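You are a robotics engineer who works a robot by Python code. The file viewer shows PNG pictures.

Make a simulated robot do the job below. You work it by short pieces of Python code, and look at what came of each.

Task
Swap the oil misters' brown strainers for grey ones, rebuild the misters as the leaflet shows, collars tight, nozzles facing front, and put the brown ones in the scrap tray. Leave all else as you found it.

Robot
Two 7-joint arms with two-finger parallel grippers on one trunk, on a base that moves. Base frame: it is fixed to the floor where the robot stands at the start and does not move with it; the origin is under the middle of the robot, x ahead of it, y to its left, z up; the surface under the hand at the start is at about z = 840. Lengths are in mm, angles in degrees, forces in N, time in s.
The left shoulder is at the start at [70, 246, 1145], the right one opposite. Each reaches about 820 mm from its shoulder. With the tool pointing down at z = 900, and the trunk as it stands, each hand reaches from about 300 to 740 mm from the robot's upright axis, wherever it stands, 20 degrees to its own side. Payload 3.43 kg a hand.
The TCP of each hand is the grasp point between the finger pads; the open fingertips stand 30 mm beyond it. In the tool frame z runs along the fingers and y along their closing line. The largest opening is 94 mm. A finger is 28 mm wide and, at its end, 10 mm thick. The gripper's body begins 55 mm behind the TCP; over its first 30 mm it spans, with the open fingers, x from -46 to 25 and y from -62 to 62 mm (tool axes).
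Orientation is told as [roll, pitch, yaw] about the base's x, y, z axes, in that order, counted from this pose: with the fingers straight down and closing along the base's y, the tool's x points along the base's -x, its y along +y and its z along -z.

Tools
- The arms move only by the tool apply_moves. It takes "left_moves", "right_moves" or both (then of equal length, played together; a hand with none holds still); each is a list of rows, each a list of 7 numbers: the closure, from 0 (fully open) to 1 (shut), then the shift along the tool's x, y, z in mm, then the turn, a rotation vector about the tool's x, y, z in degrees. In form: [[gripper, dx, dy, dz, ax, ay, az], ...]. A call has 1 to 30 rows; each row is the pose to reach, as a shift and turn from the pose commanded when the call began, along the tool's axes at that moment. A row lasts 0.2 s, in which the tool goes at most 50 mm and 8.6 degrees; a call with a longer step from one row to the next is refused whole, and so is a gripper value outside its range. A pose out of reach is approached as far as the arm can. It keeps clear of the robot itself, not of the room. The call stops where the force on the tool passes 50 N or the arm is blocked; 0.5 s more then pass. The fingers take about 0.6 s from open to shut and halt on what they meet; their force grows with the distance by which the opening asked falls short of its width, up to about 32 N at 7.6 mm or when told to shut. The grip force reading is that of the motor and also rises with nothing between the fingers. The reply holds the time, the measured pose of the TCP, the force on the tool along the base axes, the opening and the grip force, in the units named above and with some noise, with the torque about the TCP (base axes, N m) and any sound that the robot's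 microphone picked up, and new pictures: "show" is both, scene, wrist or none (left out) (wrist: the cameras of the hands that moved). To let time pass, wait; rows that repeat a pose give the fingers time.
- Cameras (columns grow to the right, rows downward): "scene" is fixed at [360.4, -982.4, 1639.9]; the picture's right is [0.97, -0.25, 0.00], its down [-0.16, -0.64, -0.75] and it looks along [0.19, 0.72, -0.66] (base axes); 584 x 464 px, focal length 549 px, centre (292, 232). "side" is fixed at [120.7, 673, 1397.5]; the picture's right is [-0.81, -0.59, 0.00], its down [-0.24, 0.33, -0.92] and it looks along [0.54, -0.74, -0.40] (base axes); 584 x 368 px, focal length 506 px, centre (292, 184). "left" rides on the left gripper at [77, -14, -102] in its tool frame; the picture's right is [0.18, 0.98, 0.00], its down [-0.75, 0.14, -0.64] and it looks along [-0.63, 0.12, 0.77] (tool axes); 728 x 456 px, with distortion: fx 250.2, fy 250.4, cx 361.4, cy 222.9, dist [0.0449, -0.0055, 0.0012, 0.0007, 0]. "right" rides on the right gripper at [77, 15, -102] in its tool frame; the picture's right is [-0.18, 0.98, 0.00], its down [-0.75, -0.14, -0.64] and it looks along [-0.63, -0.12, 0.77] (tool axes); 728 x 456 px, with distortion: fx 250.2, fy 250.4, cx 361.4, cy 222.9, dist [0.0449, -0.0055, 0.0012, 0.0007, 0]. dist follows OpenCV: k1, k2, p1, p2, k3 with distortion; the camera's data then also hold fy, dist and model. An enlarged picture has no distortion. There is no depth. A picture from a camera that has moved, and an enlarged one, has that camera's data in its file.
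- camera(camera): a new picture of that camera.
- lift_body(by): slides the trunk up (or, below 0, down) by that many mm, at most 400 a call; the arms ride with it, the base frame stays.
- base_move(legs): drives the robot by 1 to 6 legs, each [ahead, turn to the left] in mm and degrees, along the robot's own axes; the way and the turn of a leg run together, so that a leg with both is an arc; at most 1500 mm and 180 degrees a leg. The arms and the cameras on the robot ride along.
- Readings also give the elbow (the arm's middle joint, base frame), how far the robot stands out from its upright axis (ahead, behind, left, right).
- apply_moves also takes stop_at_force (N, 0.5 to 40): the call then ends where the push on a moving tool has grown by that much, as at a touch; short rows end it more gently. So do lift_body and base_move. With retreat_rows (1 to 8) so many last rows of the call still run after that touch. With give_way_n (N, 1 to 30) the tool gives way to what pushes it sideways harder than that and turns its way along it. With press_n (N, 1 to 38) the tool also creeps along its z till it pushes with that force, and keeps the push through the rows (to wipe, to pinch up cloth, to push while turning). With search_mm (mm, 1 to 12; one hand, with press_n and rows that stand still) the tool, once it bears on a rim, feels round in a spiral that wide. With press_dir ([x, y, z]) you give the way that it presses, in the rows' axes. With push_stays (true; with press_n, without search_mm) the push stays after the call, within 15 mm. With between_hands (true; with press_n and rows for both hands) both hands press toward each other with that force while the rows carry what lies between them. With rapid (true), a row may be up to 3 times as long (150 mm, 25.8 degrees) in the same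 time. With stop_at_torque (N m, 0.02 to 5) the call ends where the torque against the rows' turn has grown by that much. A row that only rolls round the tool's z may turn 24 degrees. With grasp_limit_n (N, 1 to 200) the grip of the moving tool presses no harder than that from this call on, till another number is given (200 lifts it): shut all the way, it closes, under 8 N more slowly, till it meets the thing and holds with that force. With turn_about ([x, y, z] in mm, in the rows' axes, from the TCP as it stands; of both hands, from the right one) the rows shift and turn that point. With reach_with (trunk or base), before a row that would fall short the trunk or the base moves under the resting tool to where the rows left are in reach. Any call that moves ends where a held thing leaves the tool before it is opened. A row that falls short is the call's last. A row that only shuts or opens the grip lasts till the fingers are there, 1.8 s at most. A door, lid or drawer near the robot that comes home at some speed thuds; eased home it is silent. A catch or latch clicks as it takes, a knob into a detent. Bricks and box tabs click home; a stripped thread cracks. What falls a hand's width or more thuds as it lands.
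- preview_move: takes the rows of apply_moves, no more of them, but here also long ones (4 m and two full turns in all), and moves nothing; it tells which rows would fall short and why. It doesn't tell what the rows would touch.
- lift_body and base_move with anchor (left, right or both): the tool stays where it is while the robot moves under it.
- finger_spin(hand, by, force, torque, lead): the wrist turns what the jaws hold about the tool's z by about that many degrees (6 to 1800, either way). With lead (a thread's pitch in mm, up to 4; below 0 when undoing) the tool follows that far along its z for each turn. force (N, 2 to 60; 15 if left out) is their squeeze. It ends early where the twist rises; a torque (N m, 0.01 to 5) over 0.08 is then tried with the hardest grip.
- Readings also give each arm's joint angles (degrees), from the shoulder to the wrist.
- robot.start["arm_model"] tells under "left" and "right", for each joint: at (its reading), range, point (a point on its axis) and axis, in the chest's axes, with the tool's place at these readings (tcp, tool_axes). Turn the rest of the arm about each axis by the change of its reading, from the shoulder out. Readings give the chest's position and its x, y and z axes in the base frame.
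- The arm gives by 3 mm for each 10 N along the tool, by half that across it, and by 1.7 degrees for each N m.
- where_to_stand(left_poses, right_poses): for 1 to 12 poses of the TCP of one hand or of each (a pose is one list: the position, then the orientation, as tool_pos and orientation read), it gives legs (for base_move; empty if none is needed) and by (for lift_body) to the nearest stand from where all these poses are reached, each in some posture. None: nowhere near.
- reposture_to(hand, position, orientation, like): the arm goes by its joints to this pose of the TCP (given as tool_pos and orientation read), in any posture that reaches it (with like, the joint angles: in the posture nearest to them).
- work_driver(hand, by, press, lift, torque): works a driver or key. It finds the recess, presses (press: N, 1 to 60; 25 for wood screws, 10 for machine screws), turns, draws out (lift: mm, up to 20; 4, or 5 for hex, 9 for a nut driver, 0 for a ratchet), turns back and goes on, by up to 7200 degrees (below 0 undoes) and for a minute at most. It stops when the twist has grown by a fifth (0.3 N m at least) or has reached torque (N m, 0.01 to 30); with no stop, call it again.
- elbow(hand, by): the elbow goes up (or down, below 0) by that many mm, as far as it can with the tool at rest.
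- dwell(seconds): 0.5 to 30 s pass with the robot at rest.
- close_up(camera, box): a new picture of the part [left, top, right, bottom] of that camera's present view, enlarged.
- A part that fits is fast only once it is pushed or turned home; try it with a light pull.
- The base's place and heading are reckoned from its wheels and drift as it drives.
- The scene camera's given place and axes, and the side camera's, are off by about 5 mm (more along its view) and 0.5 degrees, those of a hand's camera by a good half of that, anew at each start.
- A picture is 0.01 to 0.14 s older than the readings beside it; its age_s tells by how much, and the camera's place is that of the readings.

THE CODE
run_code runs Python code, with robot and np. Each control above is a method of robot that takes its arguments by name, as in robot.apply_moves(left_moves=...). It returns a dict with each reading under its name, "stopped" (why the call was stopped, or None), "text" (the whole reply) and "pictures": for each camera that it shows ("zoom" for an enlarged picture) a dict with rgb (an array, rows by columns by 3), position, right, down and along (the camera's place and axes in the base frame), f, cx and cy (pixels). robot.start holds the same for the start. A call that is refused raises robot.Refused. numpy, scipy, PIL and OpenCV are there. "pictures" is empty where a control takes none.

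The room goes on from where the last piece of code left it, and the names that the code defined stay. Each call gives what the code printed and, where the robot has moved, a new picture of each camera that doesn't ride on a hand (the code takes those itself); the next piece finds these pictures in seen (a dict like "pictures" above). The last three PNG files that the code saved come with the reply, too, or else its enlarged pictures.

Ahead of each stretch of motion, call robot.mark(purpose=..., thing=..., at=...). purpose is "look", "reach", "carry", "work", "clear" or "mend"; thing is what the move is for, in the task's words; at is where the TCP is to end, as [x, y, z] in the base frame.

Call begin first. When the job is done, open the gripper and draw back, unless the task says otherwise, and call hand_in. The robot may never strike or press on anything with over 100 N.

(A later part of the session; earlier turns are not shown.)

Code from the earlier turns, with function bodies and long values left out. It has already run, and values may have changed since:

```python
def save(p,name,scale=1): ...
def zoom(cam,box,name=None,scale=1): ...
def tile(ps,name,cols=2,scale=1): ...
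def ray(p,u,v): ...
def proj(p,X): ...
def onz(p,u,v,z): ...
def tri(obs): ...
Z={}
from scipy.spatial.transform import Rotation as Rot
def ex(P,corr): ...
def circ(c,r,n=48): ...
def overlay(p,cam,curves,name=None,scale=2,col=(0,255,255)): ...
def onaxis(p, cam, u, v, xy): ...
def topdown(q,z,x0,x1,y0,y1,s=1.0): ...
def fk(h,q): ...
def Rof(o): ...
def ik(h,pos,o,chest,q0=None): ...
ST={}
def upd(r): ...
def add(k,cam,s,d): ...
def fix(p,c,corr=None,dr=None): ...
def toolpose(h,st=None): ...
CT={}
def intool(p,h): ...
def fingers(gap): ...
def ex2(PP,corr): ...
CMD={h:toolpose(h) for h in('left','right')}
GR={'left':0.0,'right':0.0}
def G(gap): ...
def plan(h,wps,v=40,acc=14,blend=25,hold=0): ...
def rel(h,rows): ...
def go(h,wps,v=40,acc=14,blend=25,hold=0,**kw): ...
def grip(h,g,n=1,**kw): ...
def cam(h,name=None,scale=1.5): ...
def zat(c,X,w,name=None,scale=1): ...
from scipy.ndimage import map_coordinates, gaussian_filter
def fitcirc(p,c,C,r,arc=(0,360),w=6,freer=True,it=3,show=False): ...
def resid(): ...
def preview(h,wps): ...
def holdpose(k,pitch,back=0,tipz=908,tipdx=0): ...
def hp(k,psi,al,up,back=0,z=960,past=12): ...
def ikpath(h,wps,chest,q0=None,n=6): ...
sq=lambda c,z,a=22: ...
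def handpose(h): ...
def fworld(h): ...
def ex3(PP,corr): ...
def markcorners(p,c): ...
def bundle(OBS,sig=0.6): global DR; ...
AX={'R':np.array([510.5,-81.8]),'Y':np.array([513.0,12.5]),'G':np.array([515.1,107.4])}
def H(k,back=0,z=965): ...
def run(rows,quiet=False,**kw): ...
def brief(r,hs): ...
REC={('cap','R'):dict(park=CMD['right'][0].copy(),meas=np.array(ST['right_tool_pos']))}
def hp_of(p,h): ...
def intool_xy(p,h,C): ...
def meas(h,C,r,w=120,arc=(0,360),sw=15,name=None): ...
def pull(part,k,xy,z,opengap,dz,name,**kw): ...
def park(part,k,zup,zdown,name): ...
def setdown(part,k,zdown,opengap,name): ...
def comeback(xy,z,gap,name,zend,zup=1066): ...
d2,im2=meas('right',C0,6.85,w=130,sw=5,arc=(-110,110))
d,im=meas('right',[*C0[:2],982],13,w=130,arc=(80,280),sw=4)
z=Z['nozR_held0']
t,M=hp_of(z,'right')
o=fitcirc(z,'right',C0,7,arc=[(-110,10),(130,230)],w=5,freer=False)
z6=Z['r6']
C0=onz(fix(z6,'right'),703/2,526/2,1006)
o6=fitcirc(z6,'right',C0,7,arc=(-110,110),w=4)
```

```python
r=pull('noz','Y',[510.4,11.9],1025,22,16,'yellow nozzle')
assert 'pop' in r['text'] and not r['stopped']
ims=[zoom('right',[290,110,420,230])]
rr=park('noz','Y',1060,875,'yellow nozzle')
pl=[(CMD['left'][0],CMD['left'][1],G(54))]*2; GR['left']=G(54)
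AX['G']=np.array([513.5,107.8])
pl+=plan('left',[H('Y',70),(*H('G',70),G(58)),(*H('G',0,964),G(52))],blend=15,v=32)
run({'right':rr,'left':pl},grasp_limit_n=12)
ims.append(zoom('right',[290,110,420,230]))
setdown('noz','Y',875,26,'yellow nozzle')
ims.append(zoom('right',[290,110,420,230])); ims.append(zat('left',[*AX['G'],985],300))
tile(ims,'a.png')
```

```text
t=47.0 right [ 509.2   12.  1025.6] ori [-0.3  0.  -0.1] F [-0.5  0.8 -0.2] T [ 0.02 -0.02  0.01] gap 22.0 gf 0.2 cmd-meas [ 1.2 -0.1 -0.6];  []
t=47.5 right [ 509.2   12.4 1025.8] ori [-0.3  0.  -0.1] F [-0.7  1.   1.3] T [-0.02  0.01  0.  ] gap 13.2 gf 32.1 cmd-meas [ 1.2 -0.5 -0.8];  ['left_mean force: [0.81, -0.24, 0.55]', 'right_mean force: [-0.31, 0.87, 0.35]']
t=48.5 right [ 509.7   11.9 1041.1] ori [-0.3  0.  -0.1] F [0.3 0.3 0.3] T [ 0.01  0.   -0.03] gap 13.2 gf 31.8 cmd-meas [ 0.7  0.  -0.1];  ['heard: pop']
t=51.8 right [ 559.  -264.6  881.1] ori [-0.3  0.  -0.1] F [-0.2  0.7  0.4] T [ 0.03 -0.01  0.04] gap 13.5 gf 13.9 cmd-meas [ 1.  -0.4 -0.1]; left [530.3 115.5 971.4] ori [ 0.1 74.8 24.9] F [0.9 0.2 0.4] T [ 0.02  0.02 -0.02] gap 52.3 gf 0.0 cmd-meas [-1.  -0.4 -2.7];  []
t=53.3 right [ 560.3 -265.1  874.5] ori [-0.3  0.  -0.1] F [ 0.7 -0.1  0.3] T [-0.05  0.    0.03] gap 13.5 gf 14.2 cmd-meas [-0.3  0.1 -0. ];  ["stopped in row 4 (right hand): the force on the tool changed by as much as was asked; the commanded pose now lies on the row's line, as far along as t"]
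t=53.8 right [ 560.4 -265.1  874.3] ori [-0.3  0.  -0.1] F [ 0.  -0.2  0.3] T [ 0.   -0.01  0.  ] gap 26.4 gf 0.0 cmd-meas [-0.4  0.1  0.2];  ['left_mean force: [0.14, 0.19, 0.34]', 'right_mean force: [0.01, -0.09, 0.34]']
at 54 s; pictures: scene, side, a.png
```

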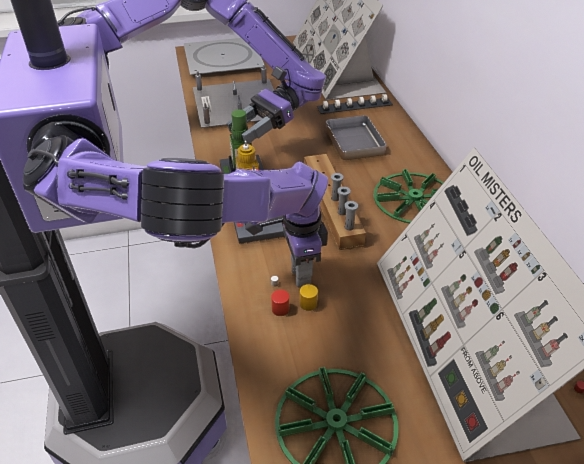

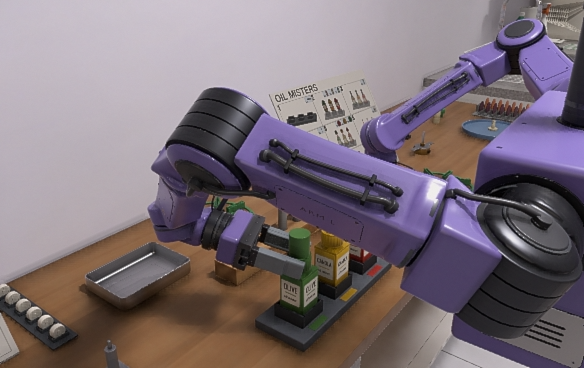

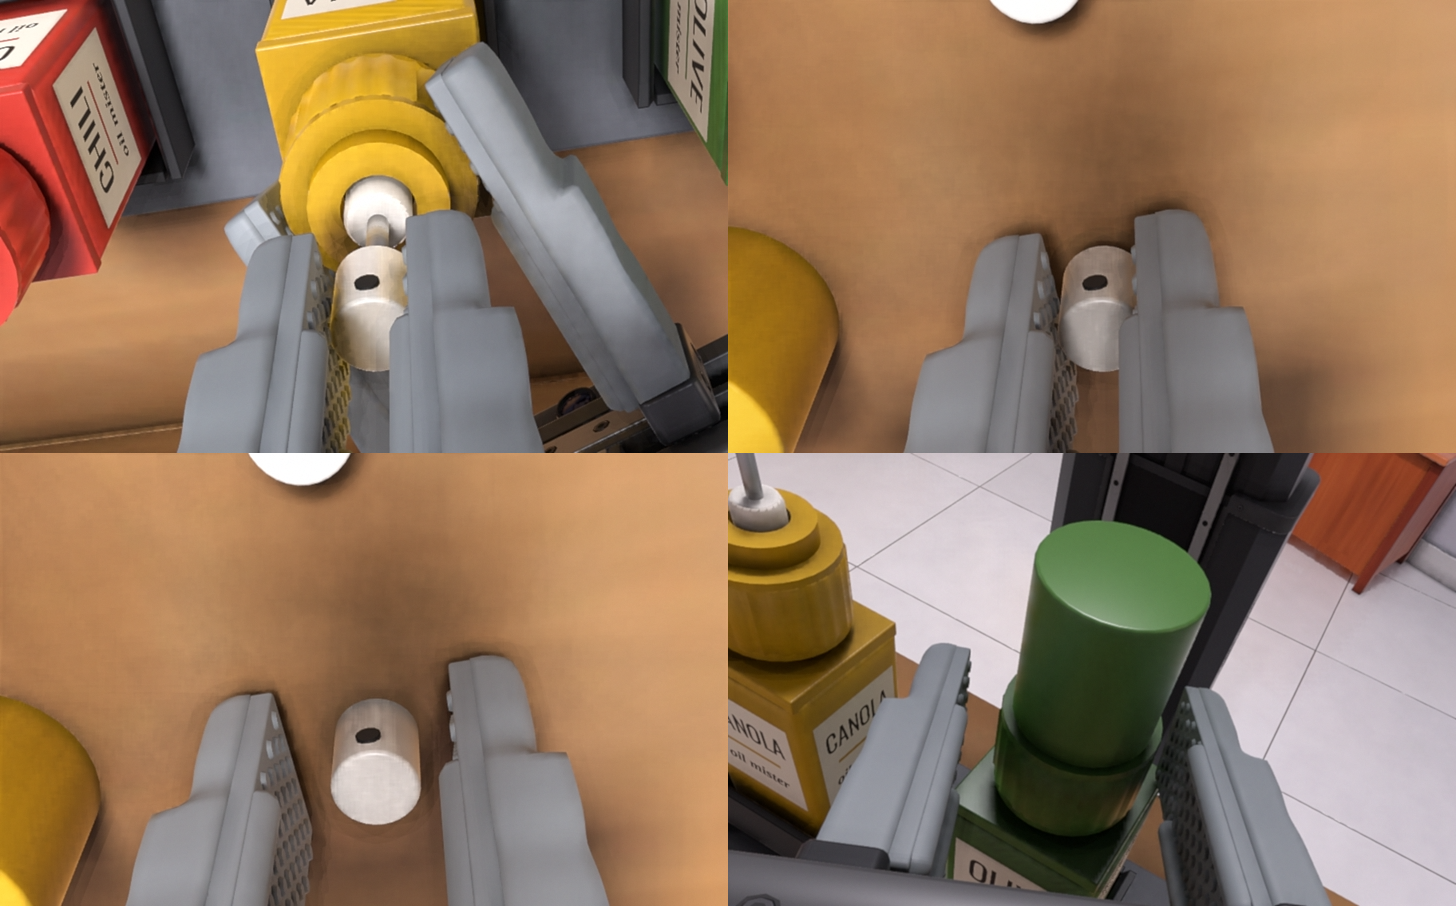

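```python
print(ST['left_tool_pos'],CMD['left'][0])
zl=zat('left',[*AX['G'],985],300); print(fitcirc(zl,'left',[511,108,1012],16.8,w=10),handpose('left')[0])
rr=comeback([513.5,107],1052,50,'green cap',1022,zup=1072)
p=CMD['left'][0]+[-0.8,0,-1.2]
pl=[(p,CMD['left'][1],G(52))]*3+[(p,CMD['left'][1],1.0)]*3
run({'right':rr,'left':pl},grasp_limit_n=200)
d,im=meas('right',[513.5,107,1012],16.8,w=160,name='a.png')
```

```text
[530.4, 115.4, 971.3] [529.26 115.15 968.66]
(array([ 514.52,  108.27, 1012.  ]), 16.28, 0.08) [532.87 114.98 971.18]
t=57.7 right [ 515.1  108.7 1051.8] ori [-0.2 -0.1 -0.1] F [-0.2  1.   0.3] T [-0.04 -0.01  0.02] gap 49.2 gf 0.1 cmd-meas [-1.6 -1.7  0.2]; left [530.  114.4 970.4] ori [ 0.5 74.8 25.3] F [0.3 0.3 0.7] T [ 0.05  0.02 -0.06] gap 36.9 gf 32.7 cmd-meas [-1.5  0.7 -2.9];  []
circle [ 514.98  106.09 1012.  ] r 16.5 e 0.05 rel hand [  0.59  -0.06 -40.16] | scaled to r [  2.1   -0.37 -42.72] hand [ 514.39  106.16 1052.16]
at 58 s; pictures: scene, side, a.png
```

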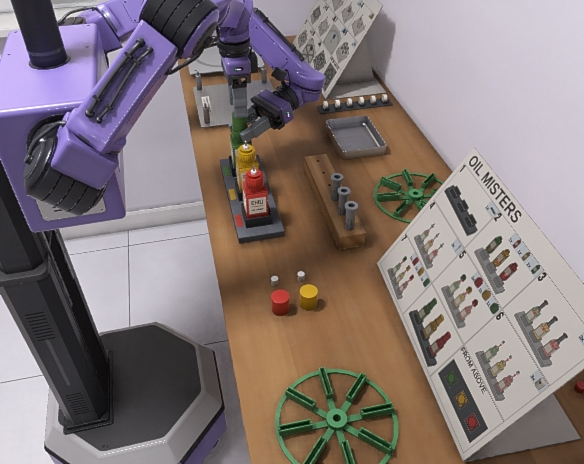

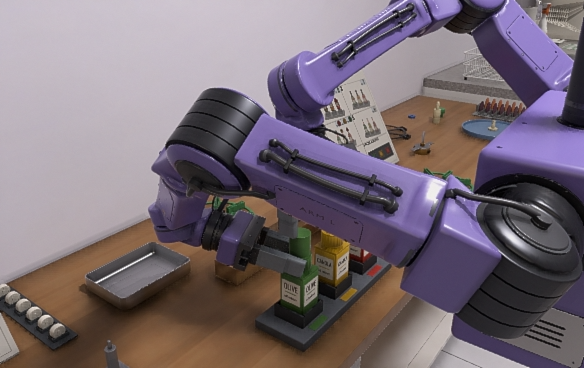

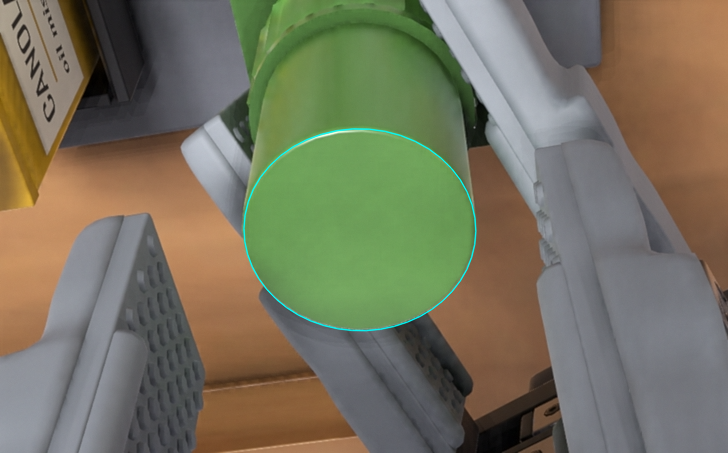

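```python
r=pull('cap','G',CMD['right'][0][:2]+[0.6,0],1021.5,46,12,'green cap')
assert 'pop' in r['text'] and not r['stopped']
run({'right':park('cap','G',1076,885.5,'green cap')})
setdown('cap','G',885.5,46,'green cap')
xy=REC['cap','G']['cmd'][:2]+[-0.5,0]
run({'right':comeback(xy,1044,28,'green nozzle',1025)})
z=zat('right',[*xy,1008],130); save(z,'a.png',1.5); Z['t']=z
```

```text
t=58.9 right [ 513.8  107.1 1020.8] ori [-0.2 -0.1 -0.1] F [ 0.6 -0.2  0.1] T [0.02 0.01 0.  ] gap 45.8 gf 0.0 cmd-meas [ 0.3 -0.1  0.7];  []
t=59.9 right [ 514.   107.2 1021.1] ori [-0.2  0.  -0.1] F [-0.7 -1.5 -0.4] T [ 0.03  0.   -0.01] gap 32.7 gf 32.2 cmd-meas [ 0.1 -0.2  0.4];  ['left_mean force: [0.14, 1.69, 1.15]', 'right_mean force: [0.02, -0.55, -0.3]']
t=61.1 right [ 514.1  107.3 1035. ] ori [-0.2 -0.1 -0.1] F [-0.5 -0.2  0.3] T [0.01 0.04 0.02] gap 32.7 gf 32.7 cmd-meas [ 0.  -0.3 -1.5];  ['heard: pop']
t=65.2 right [ 613.7 -330.6  893.6] ori [-0.3 -0.1 -0.1] F [0.  0.6 0.8] T [0.01 0.03 0.02] gap 32.7 gf 32.2 cmd-meas [ 1.3  0.6 -2.1];  []
t=66.7 right [ 616.7 -329.4  885.4] ori [-0.2 -0.1 -0.1] F [-0.4 -0.3  0.6] T [ 0.   -0.02  0.01] gap 32.7 gf 32.4 cmd-meas [-1.7 -0.6  0. ];  ["stopped in row 4 (right hand): the force on the tool changed by as much as was asked; the commanded pose now lies on the row's line, as far along as t"]
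t=68.0 right [ 613.9 -329.6  885.3] ori [-0.3 -0.1 -0.1] F [ 0.8 -0.6  0. ] T [ 0.    0.02 -0.03] gap 46.9 gf 0.1 cmd-meas [ 1.1 -0.4  0.1];  ['left_mean force: [-0.3, 1.61, 0.91]', 'right_mean force: [-0.1, 0.09, -0.14]']
t=72.0 right [ 514.9  106.9 1044.1] ori [-0.1 -0.2  0. ] F [-0.7  0.8  0. ] T [ 0.02  0.   -0.01] gap 28.3 gf 0.1 cmd-meas [-1.3  0.1 -0.1];  []
at 72 s; pictures: scene, side, a.png
```

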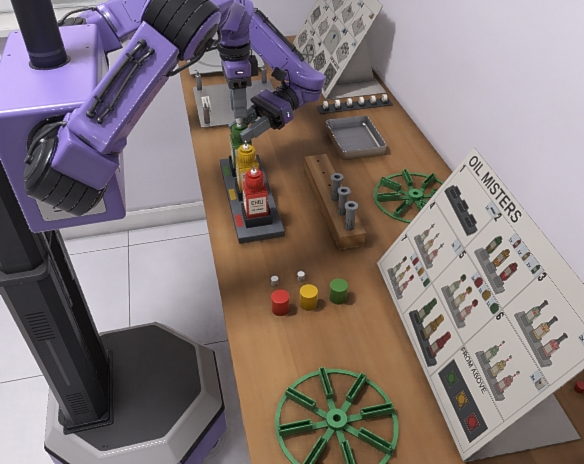

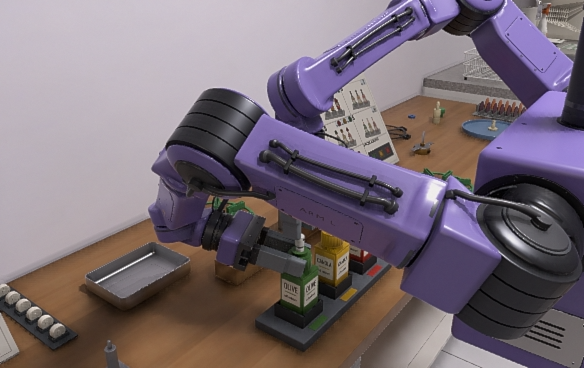

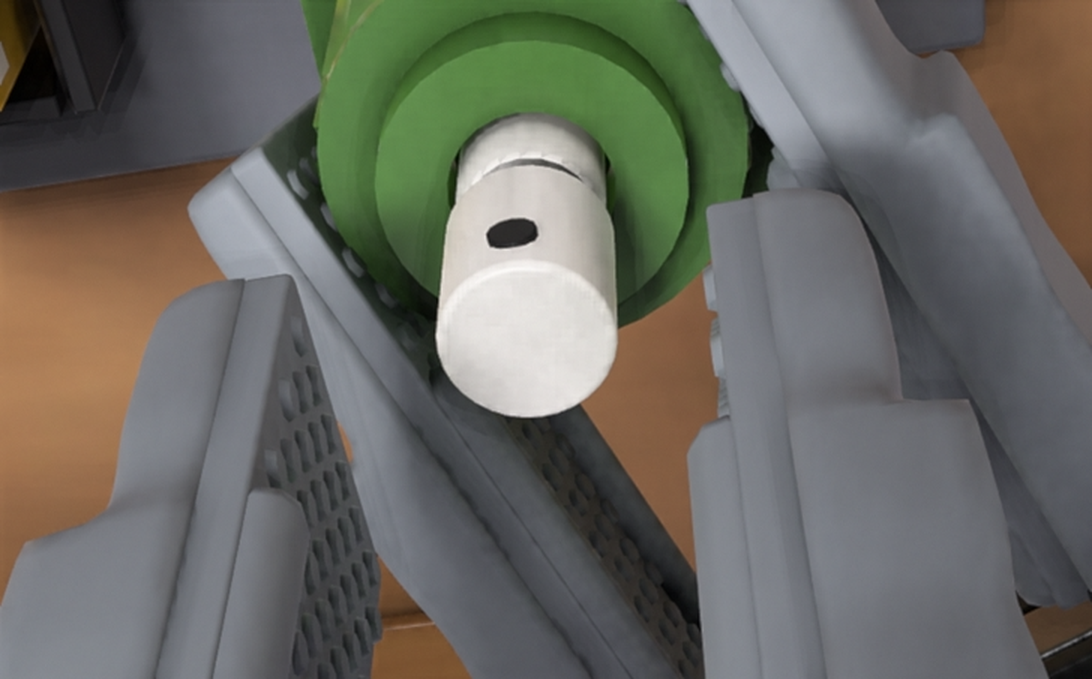

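```python
C0=onz(fix(Z['t'],'right'),527/1.5,338/1.5,1008)
d,im=meas('right',C0,7,w=130,sw=5,arc=(-110,110))
xy=np.array(ST['right_tool_pos'][:2])+d[:2]; print(xy)
assert np.abs(d[:2]).max()<4
r=pull('noz','G',xy,1025,22,16,'green nozzle')
assert 'pop' in r['text'] and not r['stopped']
ims=[zoom('right',[290,110,420,230])]
rr=park('noz','G',1060,874.8,'green nozzle')
pl=[(CMD['left'][0],CMD['left'][1],G(54))]*2; GR['left']=G(54)
pl+=plan('left',[H('G',50),([590,215,1040],[0,40,14],G(48)),([550,290,1080],[0,0,0],G(42))],blend=[20,50],v=38)
run({'right':rr,'left':pl},grasp_limit_n=12)
setdown('noz','G',874.8,26,'green nozzle')
ims.append(zoom('right',[290,110,420,230]))
tile(ims,'a.png')
Z['sd5']=zat('side',[512,12,960],150,'b.png',2)
```

```text
circle [ 513.52  105.53 1008.  ] r 6.84 e 0.02 rel hand [ -1.15  -0.39 -37.27] | scaled to r [  0.75  -0.79 -40.5 ] hand [ 514.67  105.92 1045.27]
[513.75 106.51]
t=72.9 right [ 514.2  107.2 1025.1] ori [-0.1 -0.1  0. ] F [-0.8  0.7 -0.5] T [0.01 0.   0.01] gap 22.4 gf 0.1 cmd-meas [-0.5 -0.7 -0.1];  []
t=73.4 right [ 514.1  106.9 1025.1] ori [ 0.  -0.1  0. ] F [-0.4  0.2  0. ] T [0.03 0.   0.01] gap 13.2 gf 32.0 cmd-meas [-0.4 -0.4 -0.1];  ['left_mean force: [-0.02, 1.12, 0.64]', 'right_mean force: [0.23, 0.28, 0.69]']
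t=74.7 right [ 513.8  107.3 1040.5] ori [-0.1 -0.1  0. ] F [-1.2 -0.2  0.1] T [0.   0.   0.02] gap 13.2 gf 31.6 cmd-meas [-0.1 -0.8  0.5];  ['heard: pop']
t=79.2 right [ 613.4 -263.6  881.6] ori [-0.2  0.1  0. ] F [0.6 0.5 0.4] T [-0.01 -0.02 -0.02] gap 13.4 gf 14.2 cmd-meas [ 1.6 -1.4 -0.8]; left [ 552.3  288.9 1083.7] ori [ 0.3 -0.2  0. ] F [ 0.7 -0.2  0.4] T [ 0.02  0.04 -0.04] gap 43.6 gf 0.5 cmd-meas [-2.3  1.1 -3.7];  []
t=80.7 right [ 614.8 -263.6  873.3] ori [-0.2  0.1  0. ] F [ 0.1 -0.5 -0.3] T [0.01 0.   0.01] gap 13.4 gf 14.0 cmd-meas [ 0.2 -1.4  0. ];  ["stopped in row 4 (right hand): the force on the tool changed by as much as was asked; the commanded pose now lies on the row's line, as far along as t"]
t=81.5 right [ 614.8 -263.5  873.2] ori [-0.2  0.1  0. ] F [-0.8 -0.5  0. ] T [ 0.04  0.02 -0.02] gap 26.1 gf 0.0 cmd-meas [ 0.2 -1.5  0.1];  ['left_mean force: [0.09, 0.2, -0.18]', 'right_mean force: [-0.06, -0.11, 0.28]']
at 82 s; pictures: scene, side, a.png, b.png
```

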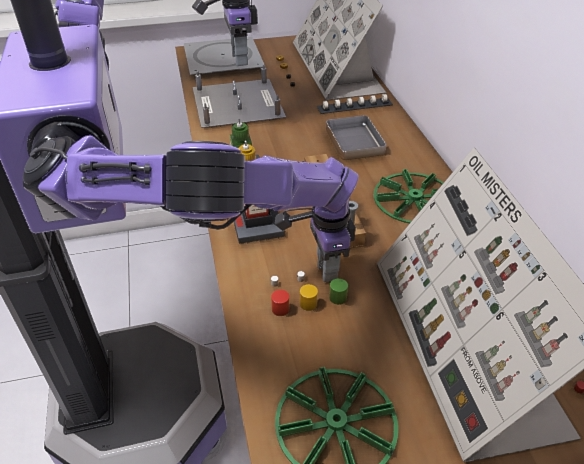

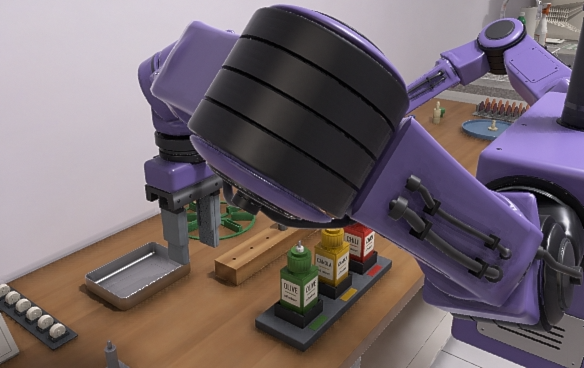

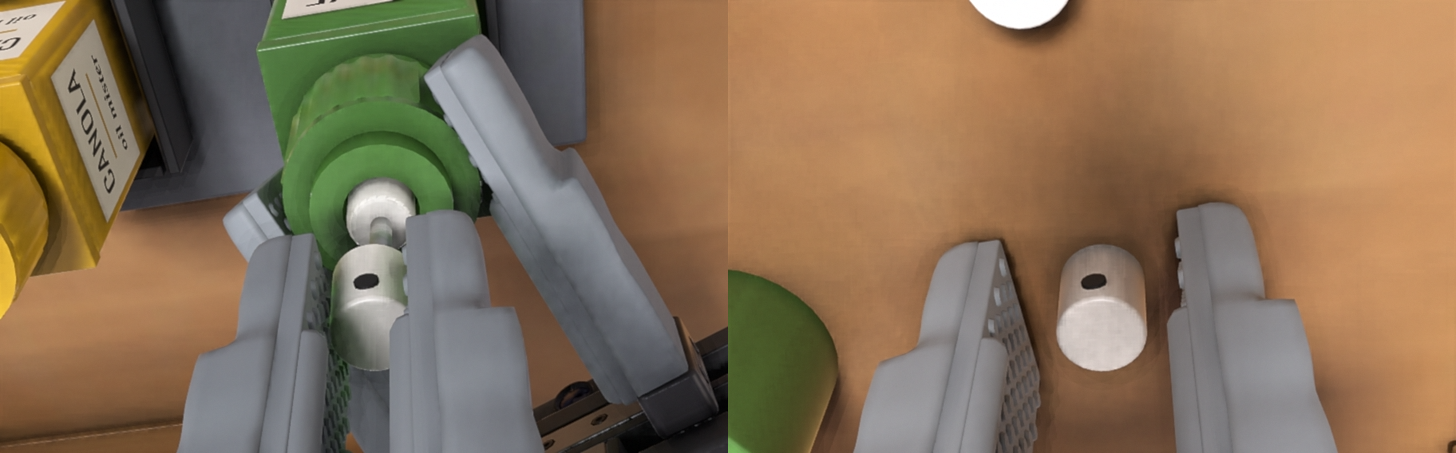

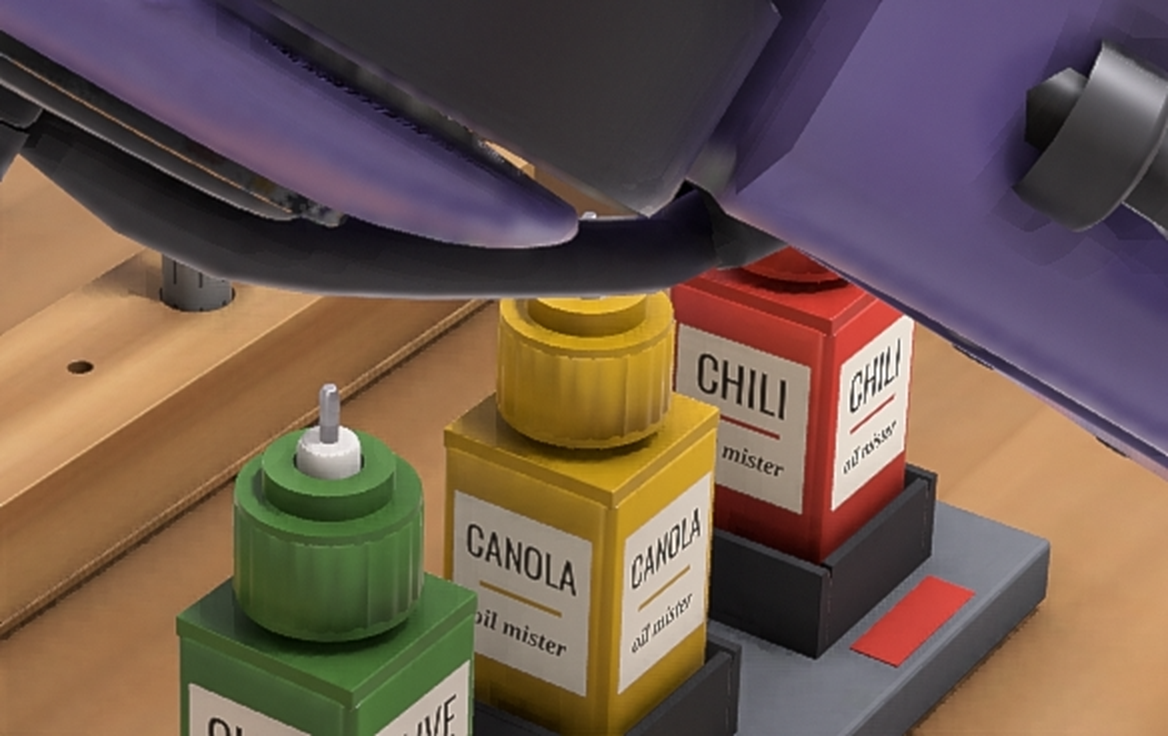

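```python
def fitaxis(z,c,xy,circles,rng=4,dzr=0,step=.5):
    """grid search of a common axis for horizontal circles [(z,r,arc or None)] by edge strength"""
    q=fix(z,c); im=gaussian_filter(np.sqrt(z['rgb'].astype(float)),(1,1,0))
    gy,gx=np.gradient(im,axis=(0,1)); pts=[];pt2=[]
    az=np.degrees(np.arctan2(q['position'][1]-xy[1],q['position'][0]-xy[0]))
    for zz,r,arc in circles:
        a=np.radians(az+np.arange(*(arc or (0,360)),6.)); pts.append(np.c_[r*np.cos(a),r*np.sin(a),np.full(len(a),zz)]); pt2.append(np.c_[r*np.cos(a+.01),r*np.sin(a+.01),np.full(len(a),zz)])
    pts=np.vstack(pts); pt2=np.vstack(pt2); o=np.array([*xy,0.])
    t=proj(q,pt2+o)-proj(q,pts+o); t/=np.linalg.norm(t,axis=1)[:,None]; n=np.c_[-t[:,1],t[:,0]]
    def score(d):
        uv=proj(q,pts+o+d); co=[uv[:,1]-.5,uv[:,0]-.5]
        g=np.stack([map_coordinates(gx[...,k],co,order=1)*n[:,0]+map_coordinates(gy[...,k],co,order=1)*n[:,1] for k in range(3)],1)
        return np.sqrt(np.linalg.norm(g,axis=1)).mean()
    best=max(((score(np.array([a,b,e])),a,b,e) for a in np.arange(-rng,rng+.01,step) for b in np.arange(-rng,rng+.01,step) for e in (np.arange(-dzr,dzr+.01,1.) if dzr else [0])))
    _,a0,b0,e0=best
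    best=max(((score(np.array([a,b,e])),a,b,e) for a in a0+np.arange(-.5,.51,.1) for b in b0+np.arange(-.5,.51,.1) for e in (e0+np.arange(-.5,.51,.25) if dzr else [0])))
    return o+best[1:],best[0]
def axis(h,xy,circles,w=130,rng=4,dzr=0):
    z=zat(h,[*xy,circles[0][0]],w); o,s=fitaxis(z,h,np.array(xy,float),circles,rng,dzr); t,M=hp_of(z,h) if h in CT else (np.zeros(3),None)
    print('axis',o,'score %.2f'%s,'rel hand',(o-t)[:2],'hand',t)
    return (o-t)[:2],overlay(z,h,[circ([o[0],o[1],zz+o[2]],r) for zz,r,_ in circles],scale=1),z
YAW0=-75
c=CMD['right'][0]; xy=np.array([510.,-82])
robot.mark(purpose='reach',thing='red collar',at=[*xy,985])
go('right',[([c[0],c[1],950],),([560,-170,1052],[0,0,-35],G(46)),([*xy,1052],[0,0,YAW0],G(54)),([*xy,1030],)],blend=[35,45,12],grasp_limit_n=200)
print(ST['right_joint angles'])
COL=[(983,13,None),(978,19,(-100,100)),(983,7,(-80,80))]
d,im,z=axis('right',xy,COL,w=150,dzr=3); tile([im,z],'a.png')
```

```text
t=85.2 right [ 508.9  -80.1 1029.8] ori [ -0.1   0.  -74.8] F [-0.3  0.   0.4] T [-0.01 -0.01 -0.02] gap 53.4 gf 0.0 cmd-meas [ 1.1 -1.9  0.2];  []
[157.7, 13.6, 38.1, 120.1, -13.3, -63.0, 144.2]
axis [507.2 -81.4   2.5] score 0.75 rel hand [-0.69  1.01] hand [ 507.89  -82.41 1030.37]
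at 85 s; pictures: scene, side, a.png
```

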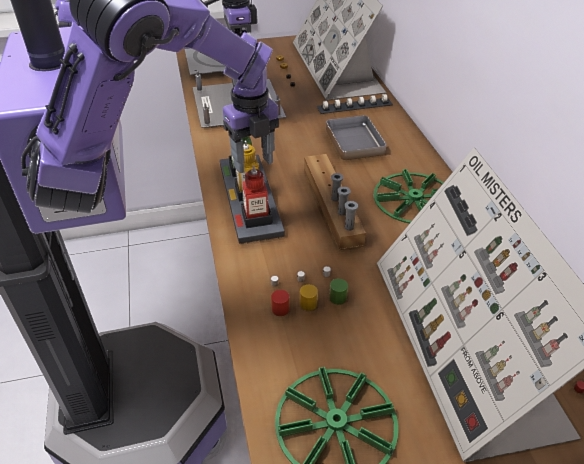

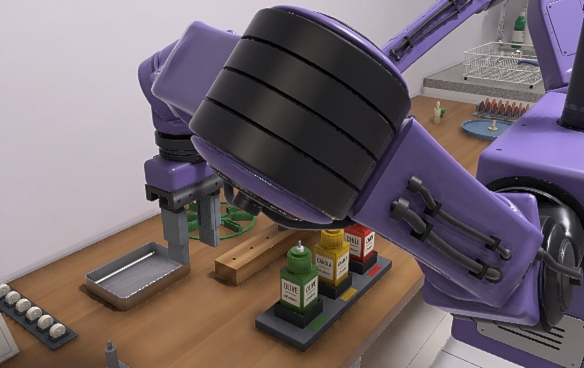

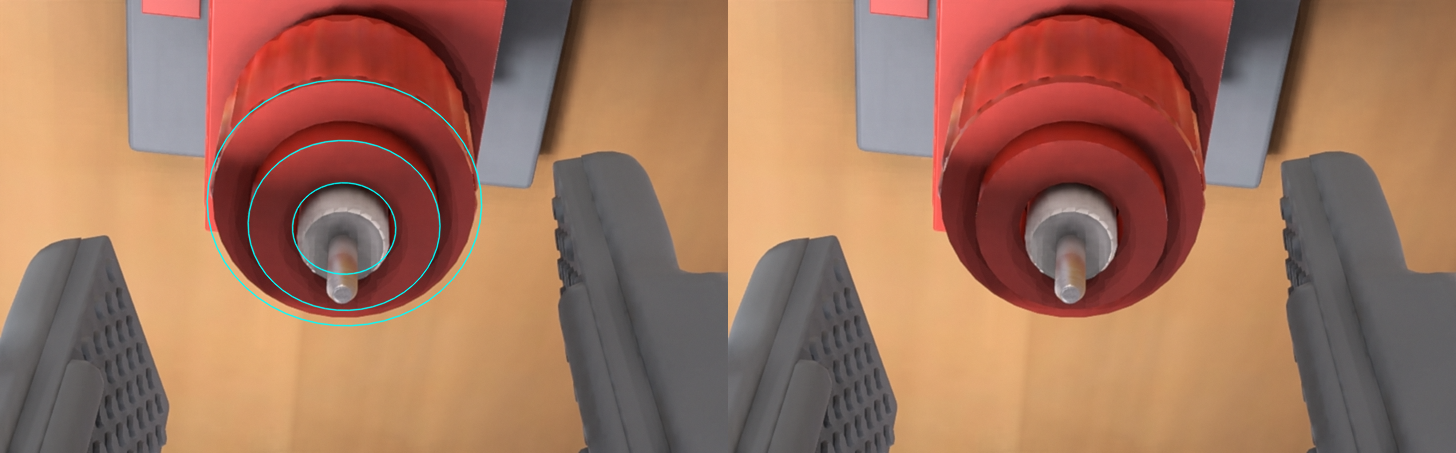

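```python
for zz,r,arc in((983,12.7,(0,360)),(978,18.3,(0,360)),(983,6.8,(30,170))):
    print(fitcirc(z,'right',[507.3,-82.7,zz],r,arc=arc,w=5))
Z['pre']=zat('scene',[512,0,900],200)
def twist(h,deg,dz=0,step=20,acc=8,**kw):
    """turn about the vertical by deg (positive = anticlockwise from above), rising dz"""
    p0,Rm0=CMD[h]; n=1; A=abs(deg)
    while True:
        st=np.minimum(step,np.minimum(acc*(np.arange(n)+.6),acc*1.2*(np.arange(n)[::-1]+.6)))
        if st.sum()>=A: break
        n+=1
    f=np.cumsum(st)/st.sum(); g=kw.pop('g',GR[h])
    rows=[[g,0,0,-dz*t,0,0,-deg*t] for t in f]
    r=upd(robot.apply_moves(**{h+'_moves':rows},**kw)); GR[h]=g
    m,Mm=toolpose(h)
    if r['stopped']:
        e=Rot.from_matrix(Mm@Rm0.T).as_rotvec()[2]; e=np.degrees(e)
        import re; k=int(re.search(r'row (\d+)',r['stopped']).group(1)); a=deg*f[min(k,n)-1]
        e+=360*np.round((a-e)/360); t=e/deg
    else: t=1
    CMD[h]=(p0+[0,0,dz*t],Rot.from_euler('z',deg*t,degrees=True).as_matrix()@Rm0)
    brief(r,[h]); print('   turned %.0f'%(deg*t),'joints',ST[h+'_joint angles'])
    return r,deg*t
xy=np.array([509.3,-81.8])
go('right',[([*xy,985.5],None,G(48))],v=22)
grip('right',1.0)
robot.mark(purpose='work',thing='red collar',at=[*xy,988])
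r,a=twist('right',60,dz=0.4,step=10,acc=5)
tile([Z['pre'],zat('scene',[512,0,900],200),zat('right',[*xy,960],220)],'a.png')
```

```text
(array([507.27, -82.78, 983.  ]), 13.19, 0.03)
(array([507.26, -82.27, 978.  ]), 18.41, 0.03)
(array([507.34, -82.33, 983.  ]), 6.67, 0.07)
t=86.7 right [508.7 -81.1 986.2] ori [ -0.1   0.1 -74.8] F [ 0.4 -0.3 -0.3] T [ 0.    0.04 -0.03] gap 48.3 gf 0.0 cmd-meas [ 0.6 -0.7 -0.7];  []
t=87.6 right [509.  -80.7 986.1] ori [ -0.3  -0.1 -74.8] F [-0.6 -0.4 -0.2] T [-0.03 -0.02 -0.02] gap 36.0 gf 31.3 cmd-meas [ 0.3 -1.1 -0.6];  ['left_mean force: [0.17, -0.23, -0.07]', 'right_mean force: [-0.08, -0.28, 0.24]']
t=89.6 right [509.4 -80.7 986.6] ori [ -0.2   0.1 -15.1] F [-0.6  0.   0.3] T [-0.04  0.08 -0.02] gap 36.0 gf 32.0 cmd-meas [-0.1 -1.1 -0.7];  []
   turned 60 joints [142.2, 22.8, 46.1, 121.6, -33.5, -66.2, 100.6]
at 90 s; pictures: scene, side, a.png
```

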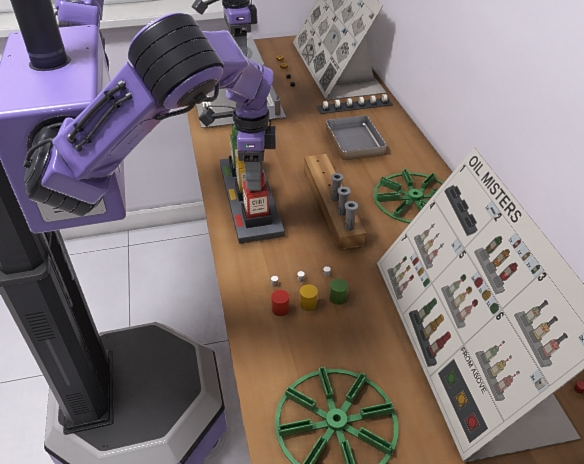

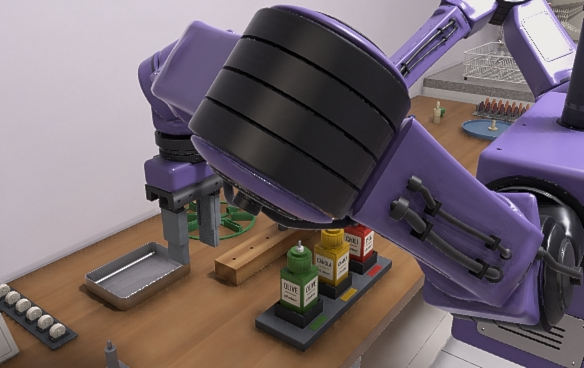

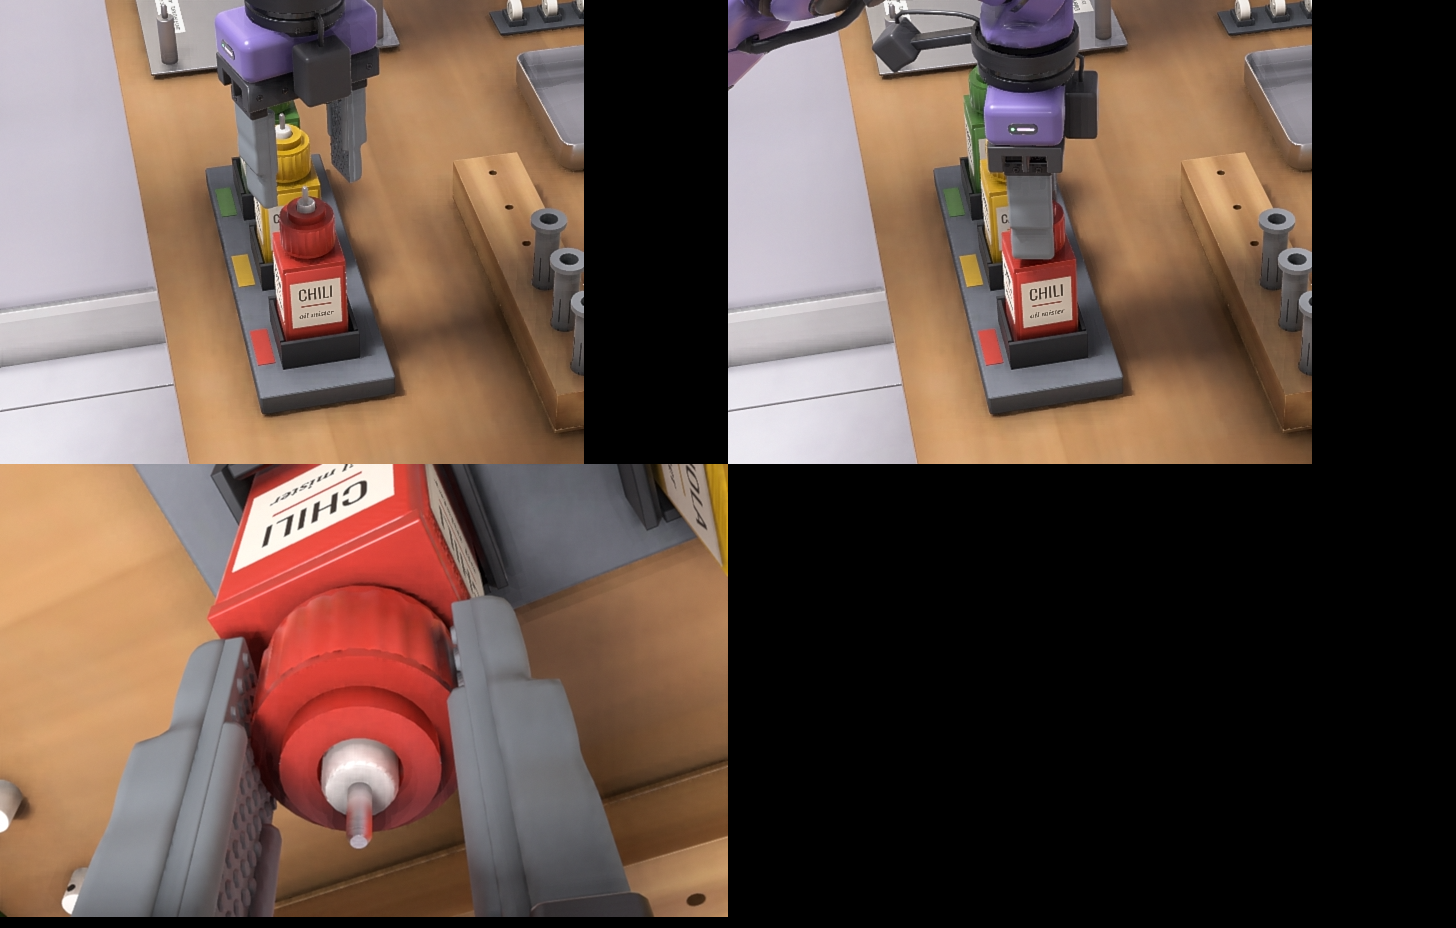

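```python
r,a=twist('right',265,dz=2.3,step=22,acc=10)
tile([zat('scene',[*xy,950],97),zat('right',[*xy,960],220)],'a.png')
```

```text
t=92.7 right [508.2 -80.3 989.1] ori [  -0.2    0.1 -109.8] F [-0.4  2.3 -0.9] T [ 0.24 -0.06 -0.02] gap 36.0 gf 32.0 cmd-meas [ 1.1 -1.5 -0.9];  []
   turned 265 joints [92.3, 39.9, 93.8, 121.8, -47.8, -114.3, -130.3]
at 93 s; pictures: scene, side, a.png
```

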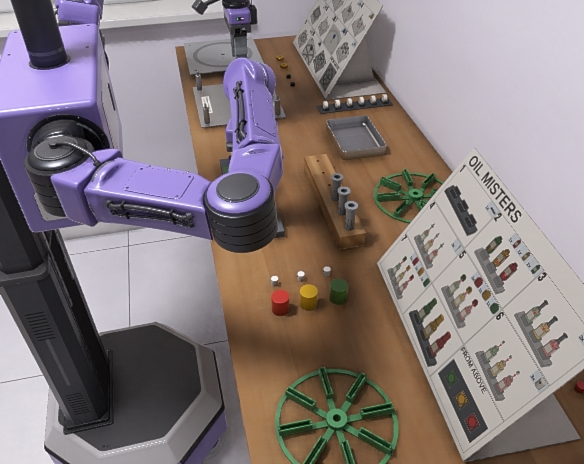

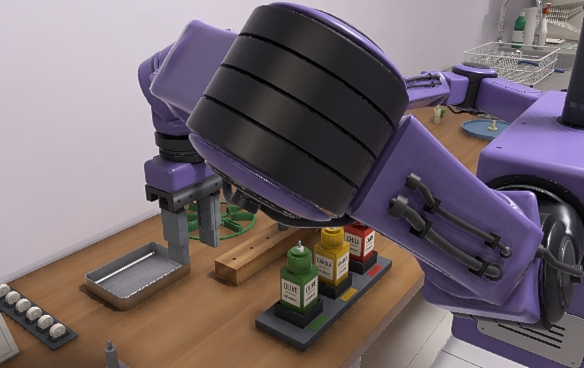

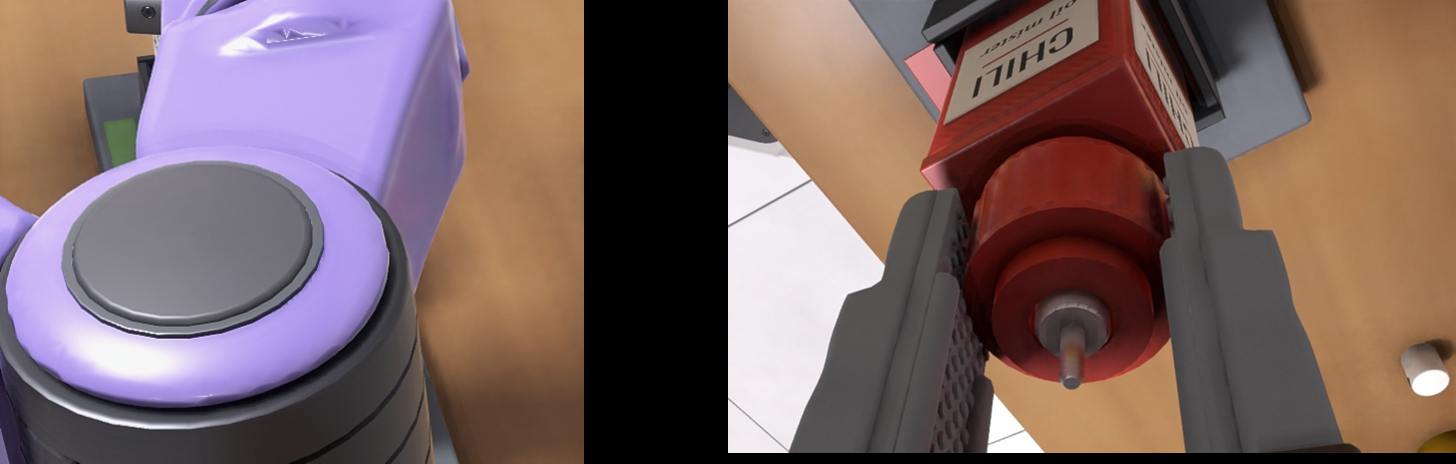

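```python
za=zoom('right',[260,60,460,230])
c=CMD['right'][0].copy()
go('right',[(c+[0,0,5],)],v=4)
zb=zoom('right',[260,60,460,230]); tile([za,zb],'a.png')
```

```text
t=93.5 right [508.5 -81.1 993.2] ori [  -0.3    0.1 -110. ] F [ 0.   2.4 -0.4] T [ 0.23  0.02 -0.02] gap 36.0 gf 32.1 cmd-meas [ 0.8 -0.7 -0. ];  []
at 93 s; pictures: scene, side, a.png
```

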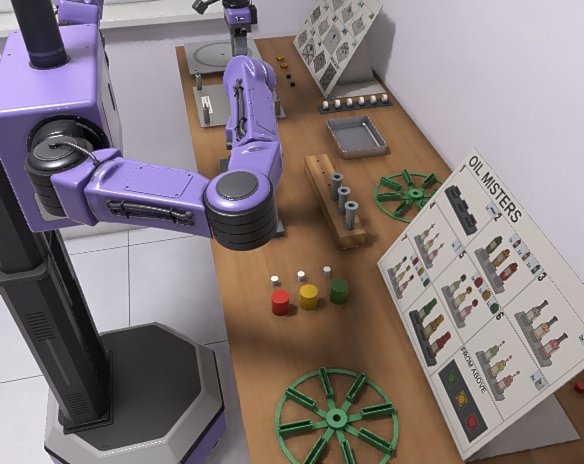

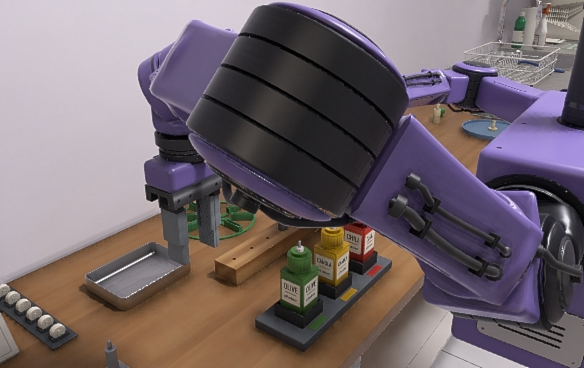

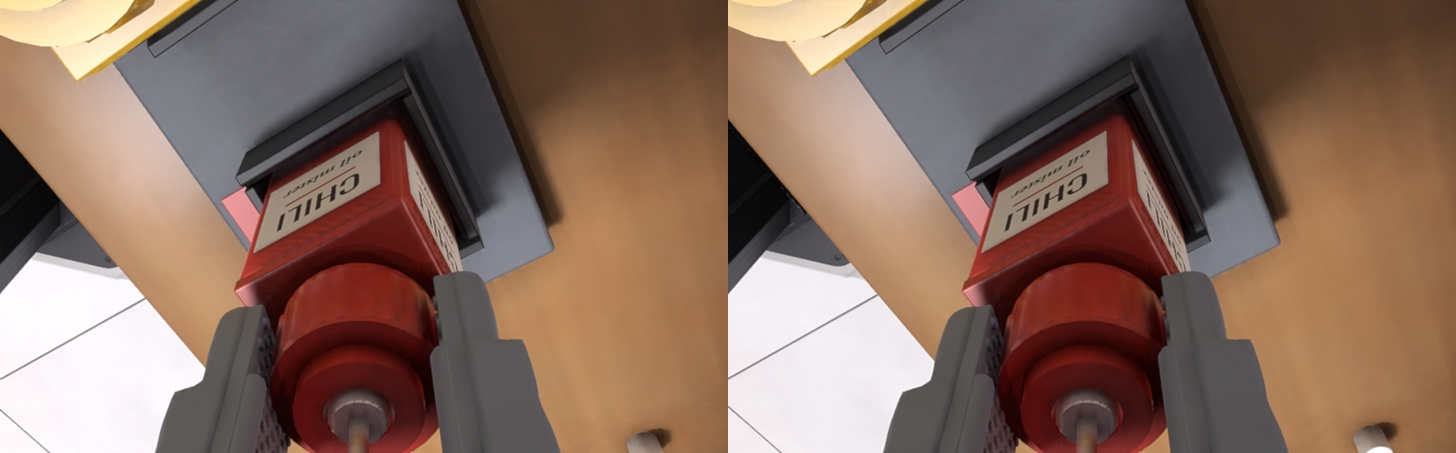

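```python
go('right',[(c,)],v=4,quiet=True)
grip('right',G(48),quiet=True)
twist('right',-325,step=23,acc=12)
d,im,z=axis('right',xy,[(986,13.1,(-120,120)),(981,18.4,(-80,80))],w=170,rng=3); 
grip('right',1.0)
r,a=twist('right',325,dz=2.8,step=22,acc=10)
za=zoom('right',[260,60,460,260]); tile([im,za],'a.png')
```

```text
t=98.4 right [510.9 -81.3 990.6] ori [ -0.3   0.  -75.2] F [-0.4 -0.6  0.2] T [ 0.01 -0.03  0.  ] gap 48.4 gf 0.0 cmd-meas [-1.6 -0.5 -2.4];  []
   turned -325 joints [153.3, 11.1, 36.3, 121.3, -18.6, -55.5, 143.9]
axis [506.8 -81.5   0. ] score 0.70 rel hand [-1.63  1.15] hand [508.43 -82.65 989.72]
t=99.0 right [510.5 -80.9 990.7] ori [ -0.2  -0.1 -75.2] F [-0.6 -1.   0.8] T [-0.03  0.    0.03] gap 36.6 gf 32.3 cmd-meas [-1.2 -0.9 -2.5];  ['left_mean force: [0.02, 0.2, 0.09]', 'right_mean force: [-0.05, -0.02, 0.38]']
t=102.8 right [509.  -79.  992.4] ori [   0.3    0.  -109.7] F [ 1.8 -0.4  0.9] T [-0.09 -0.1  -0.02] gap 36.5 gf 32.2 cmd-meas [ 0.3 -2.8 -1.4];  []
   turned 325 joints [92.6, 39.3, 93.9, 121.8, -47.6, -114.9, -129.6]
at 103 s; pictures: scene, side, a.png
```

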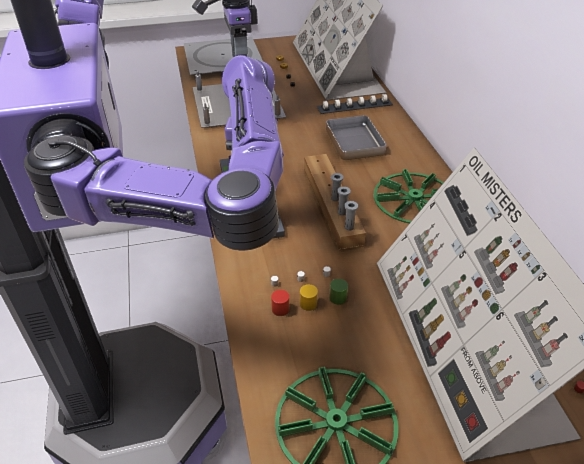

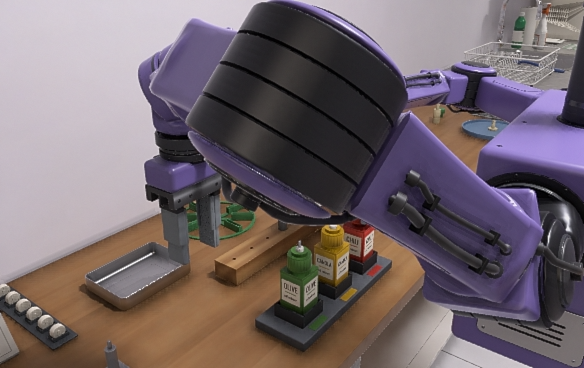

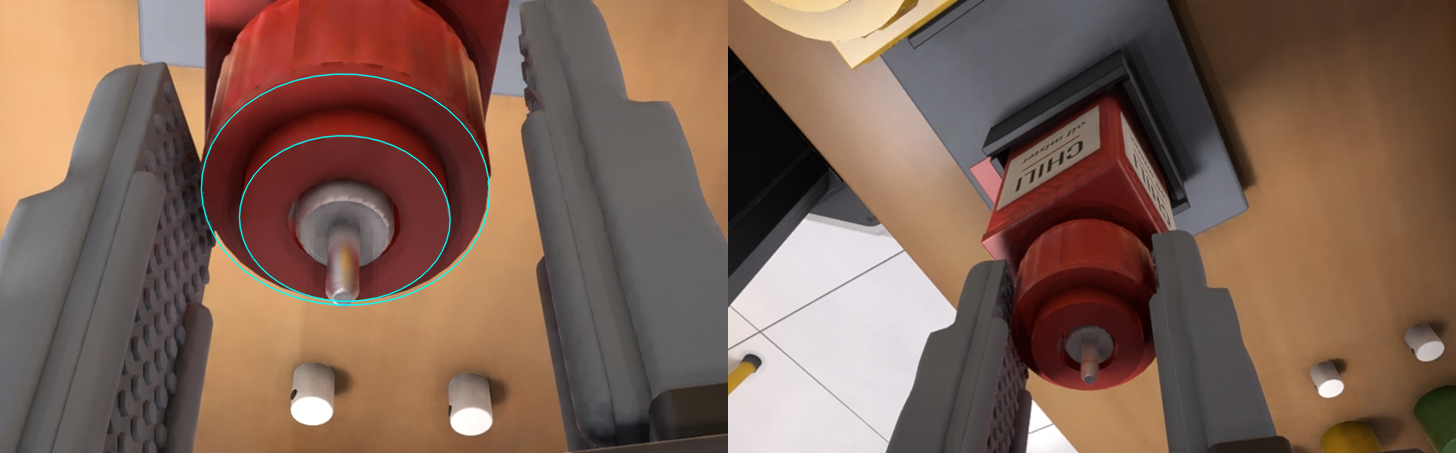

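```python
c=CMD['right'][0].copy()
go('right',[(c+[0,0,5],)],v=4)
zb=zoom('right',[260,60,460,260]); tile([za,zb],'a.png')
```

```text
t=103.6 right [509.3 -81.4 997.8] ori [   0.1   -0.1 -109.8] F [ 0.  -0.3 -1.8] T [-0.01 -0.01 -0.03] gap 36.5 gf 32.1 cmd-meas [ 0.  -0.4 -1.8];  []
at 104 s; pictures: scene, side, a.png
```

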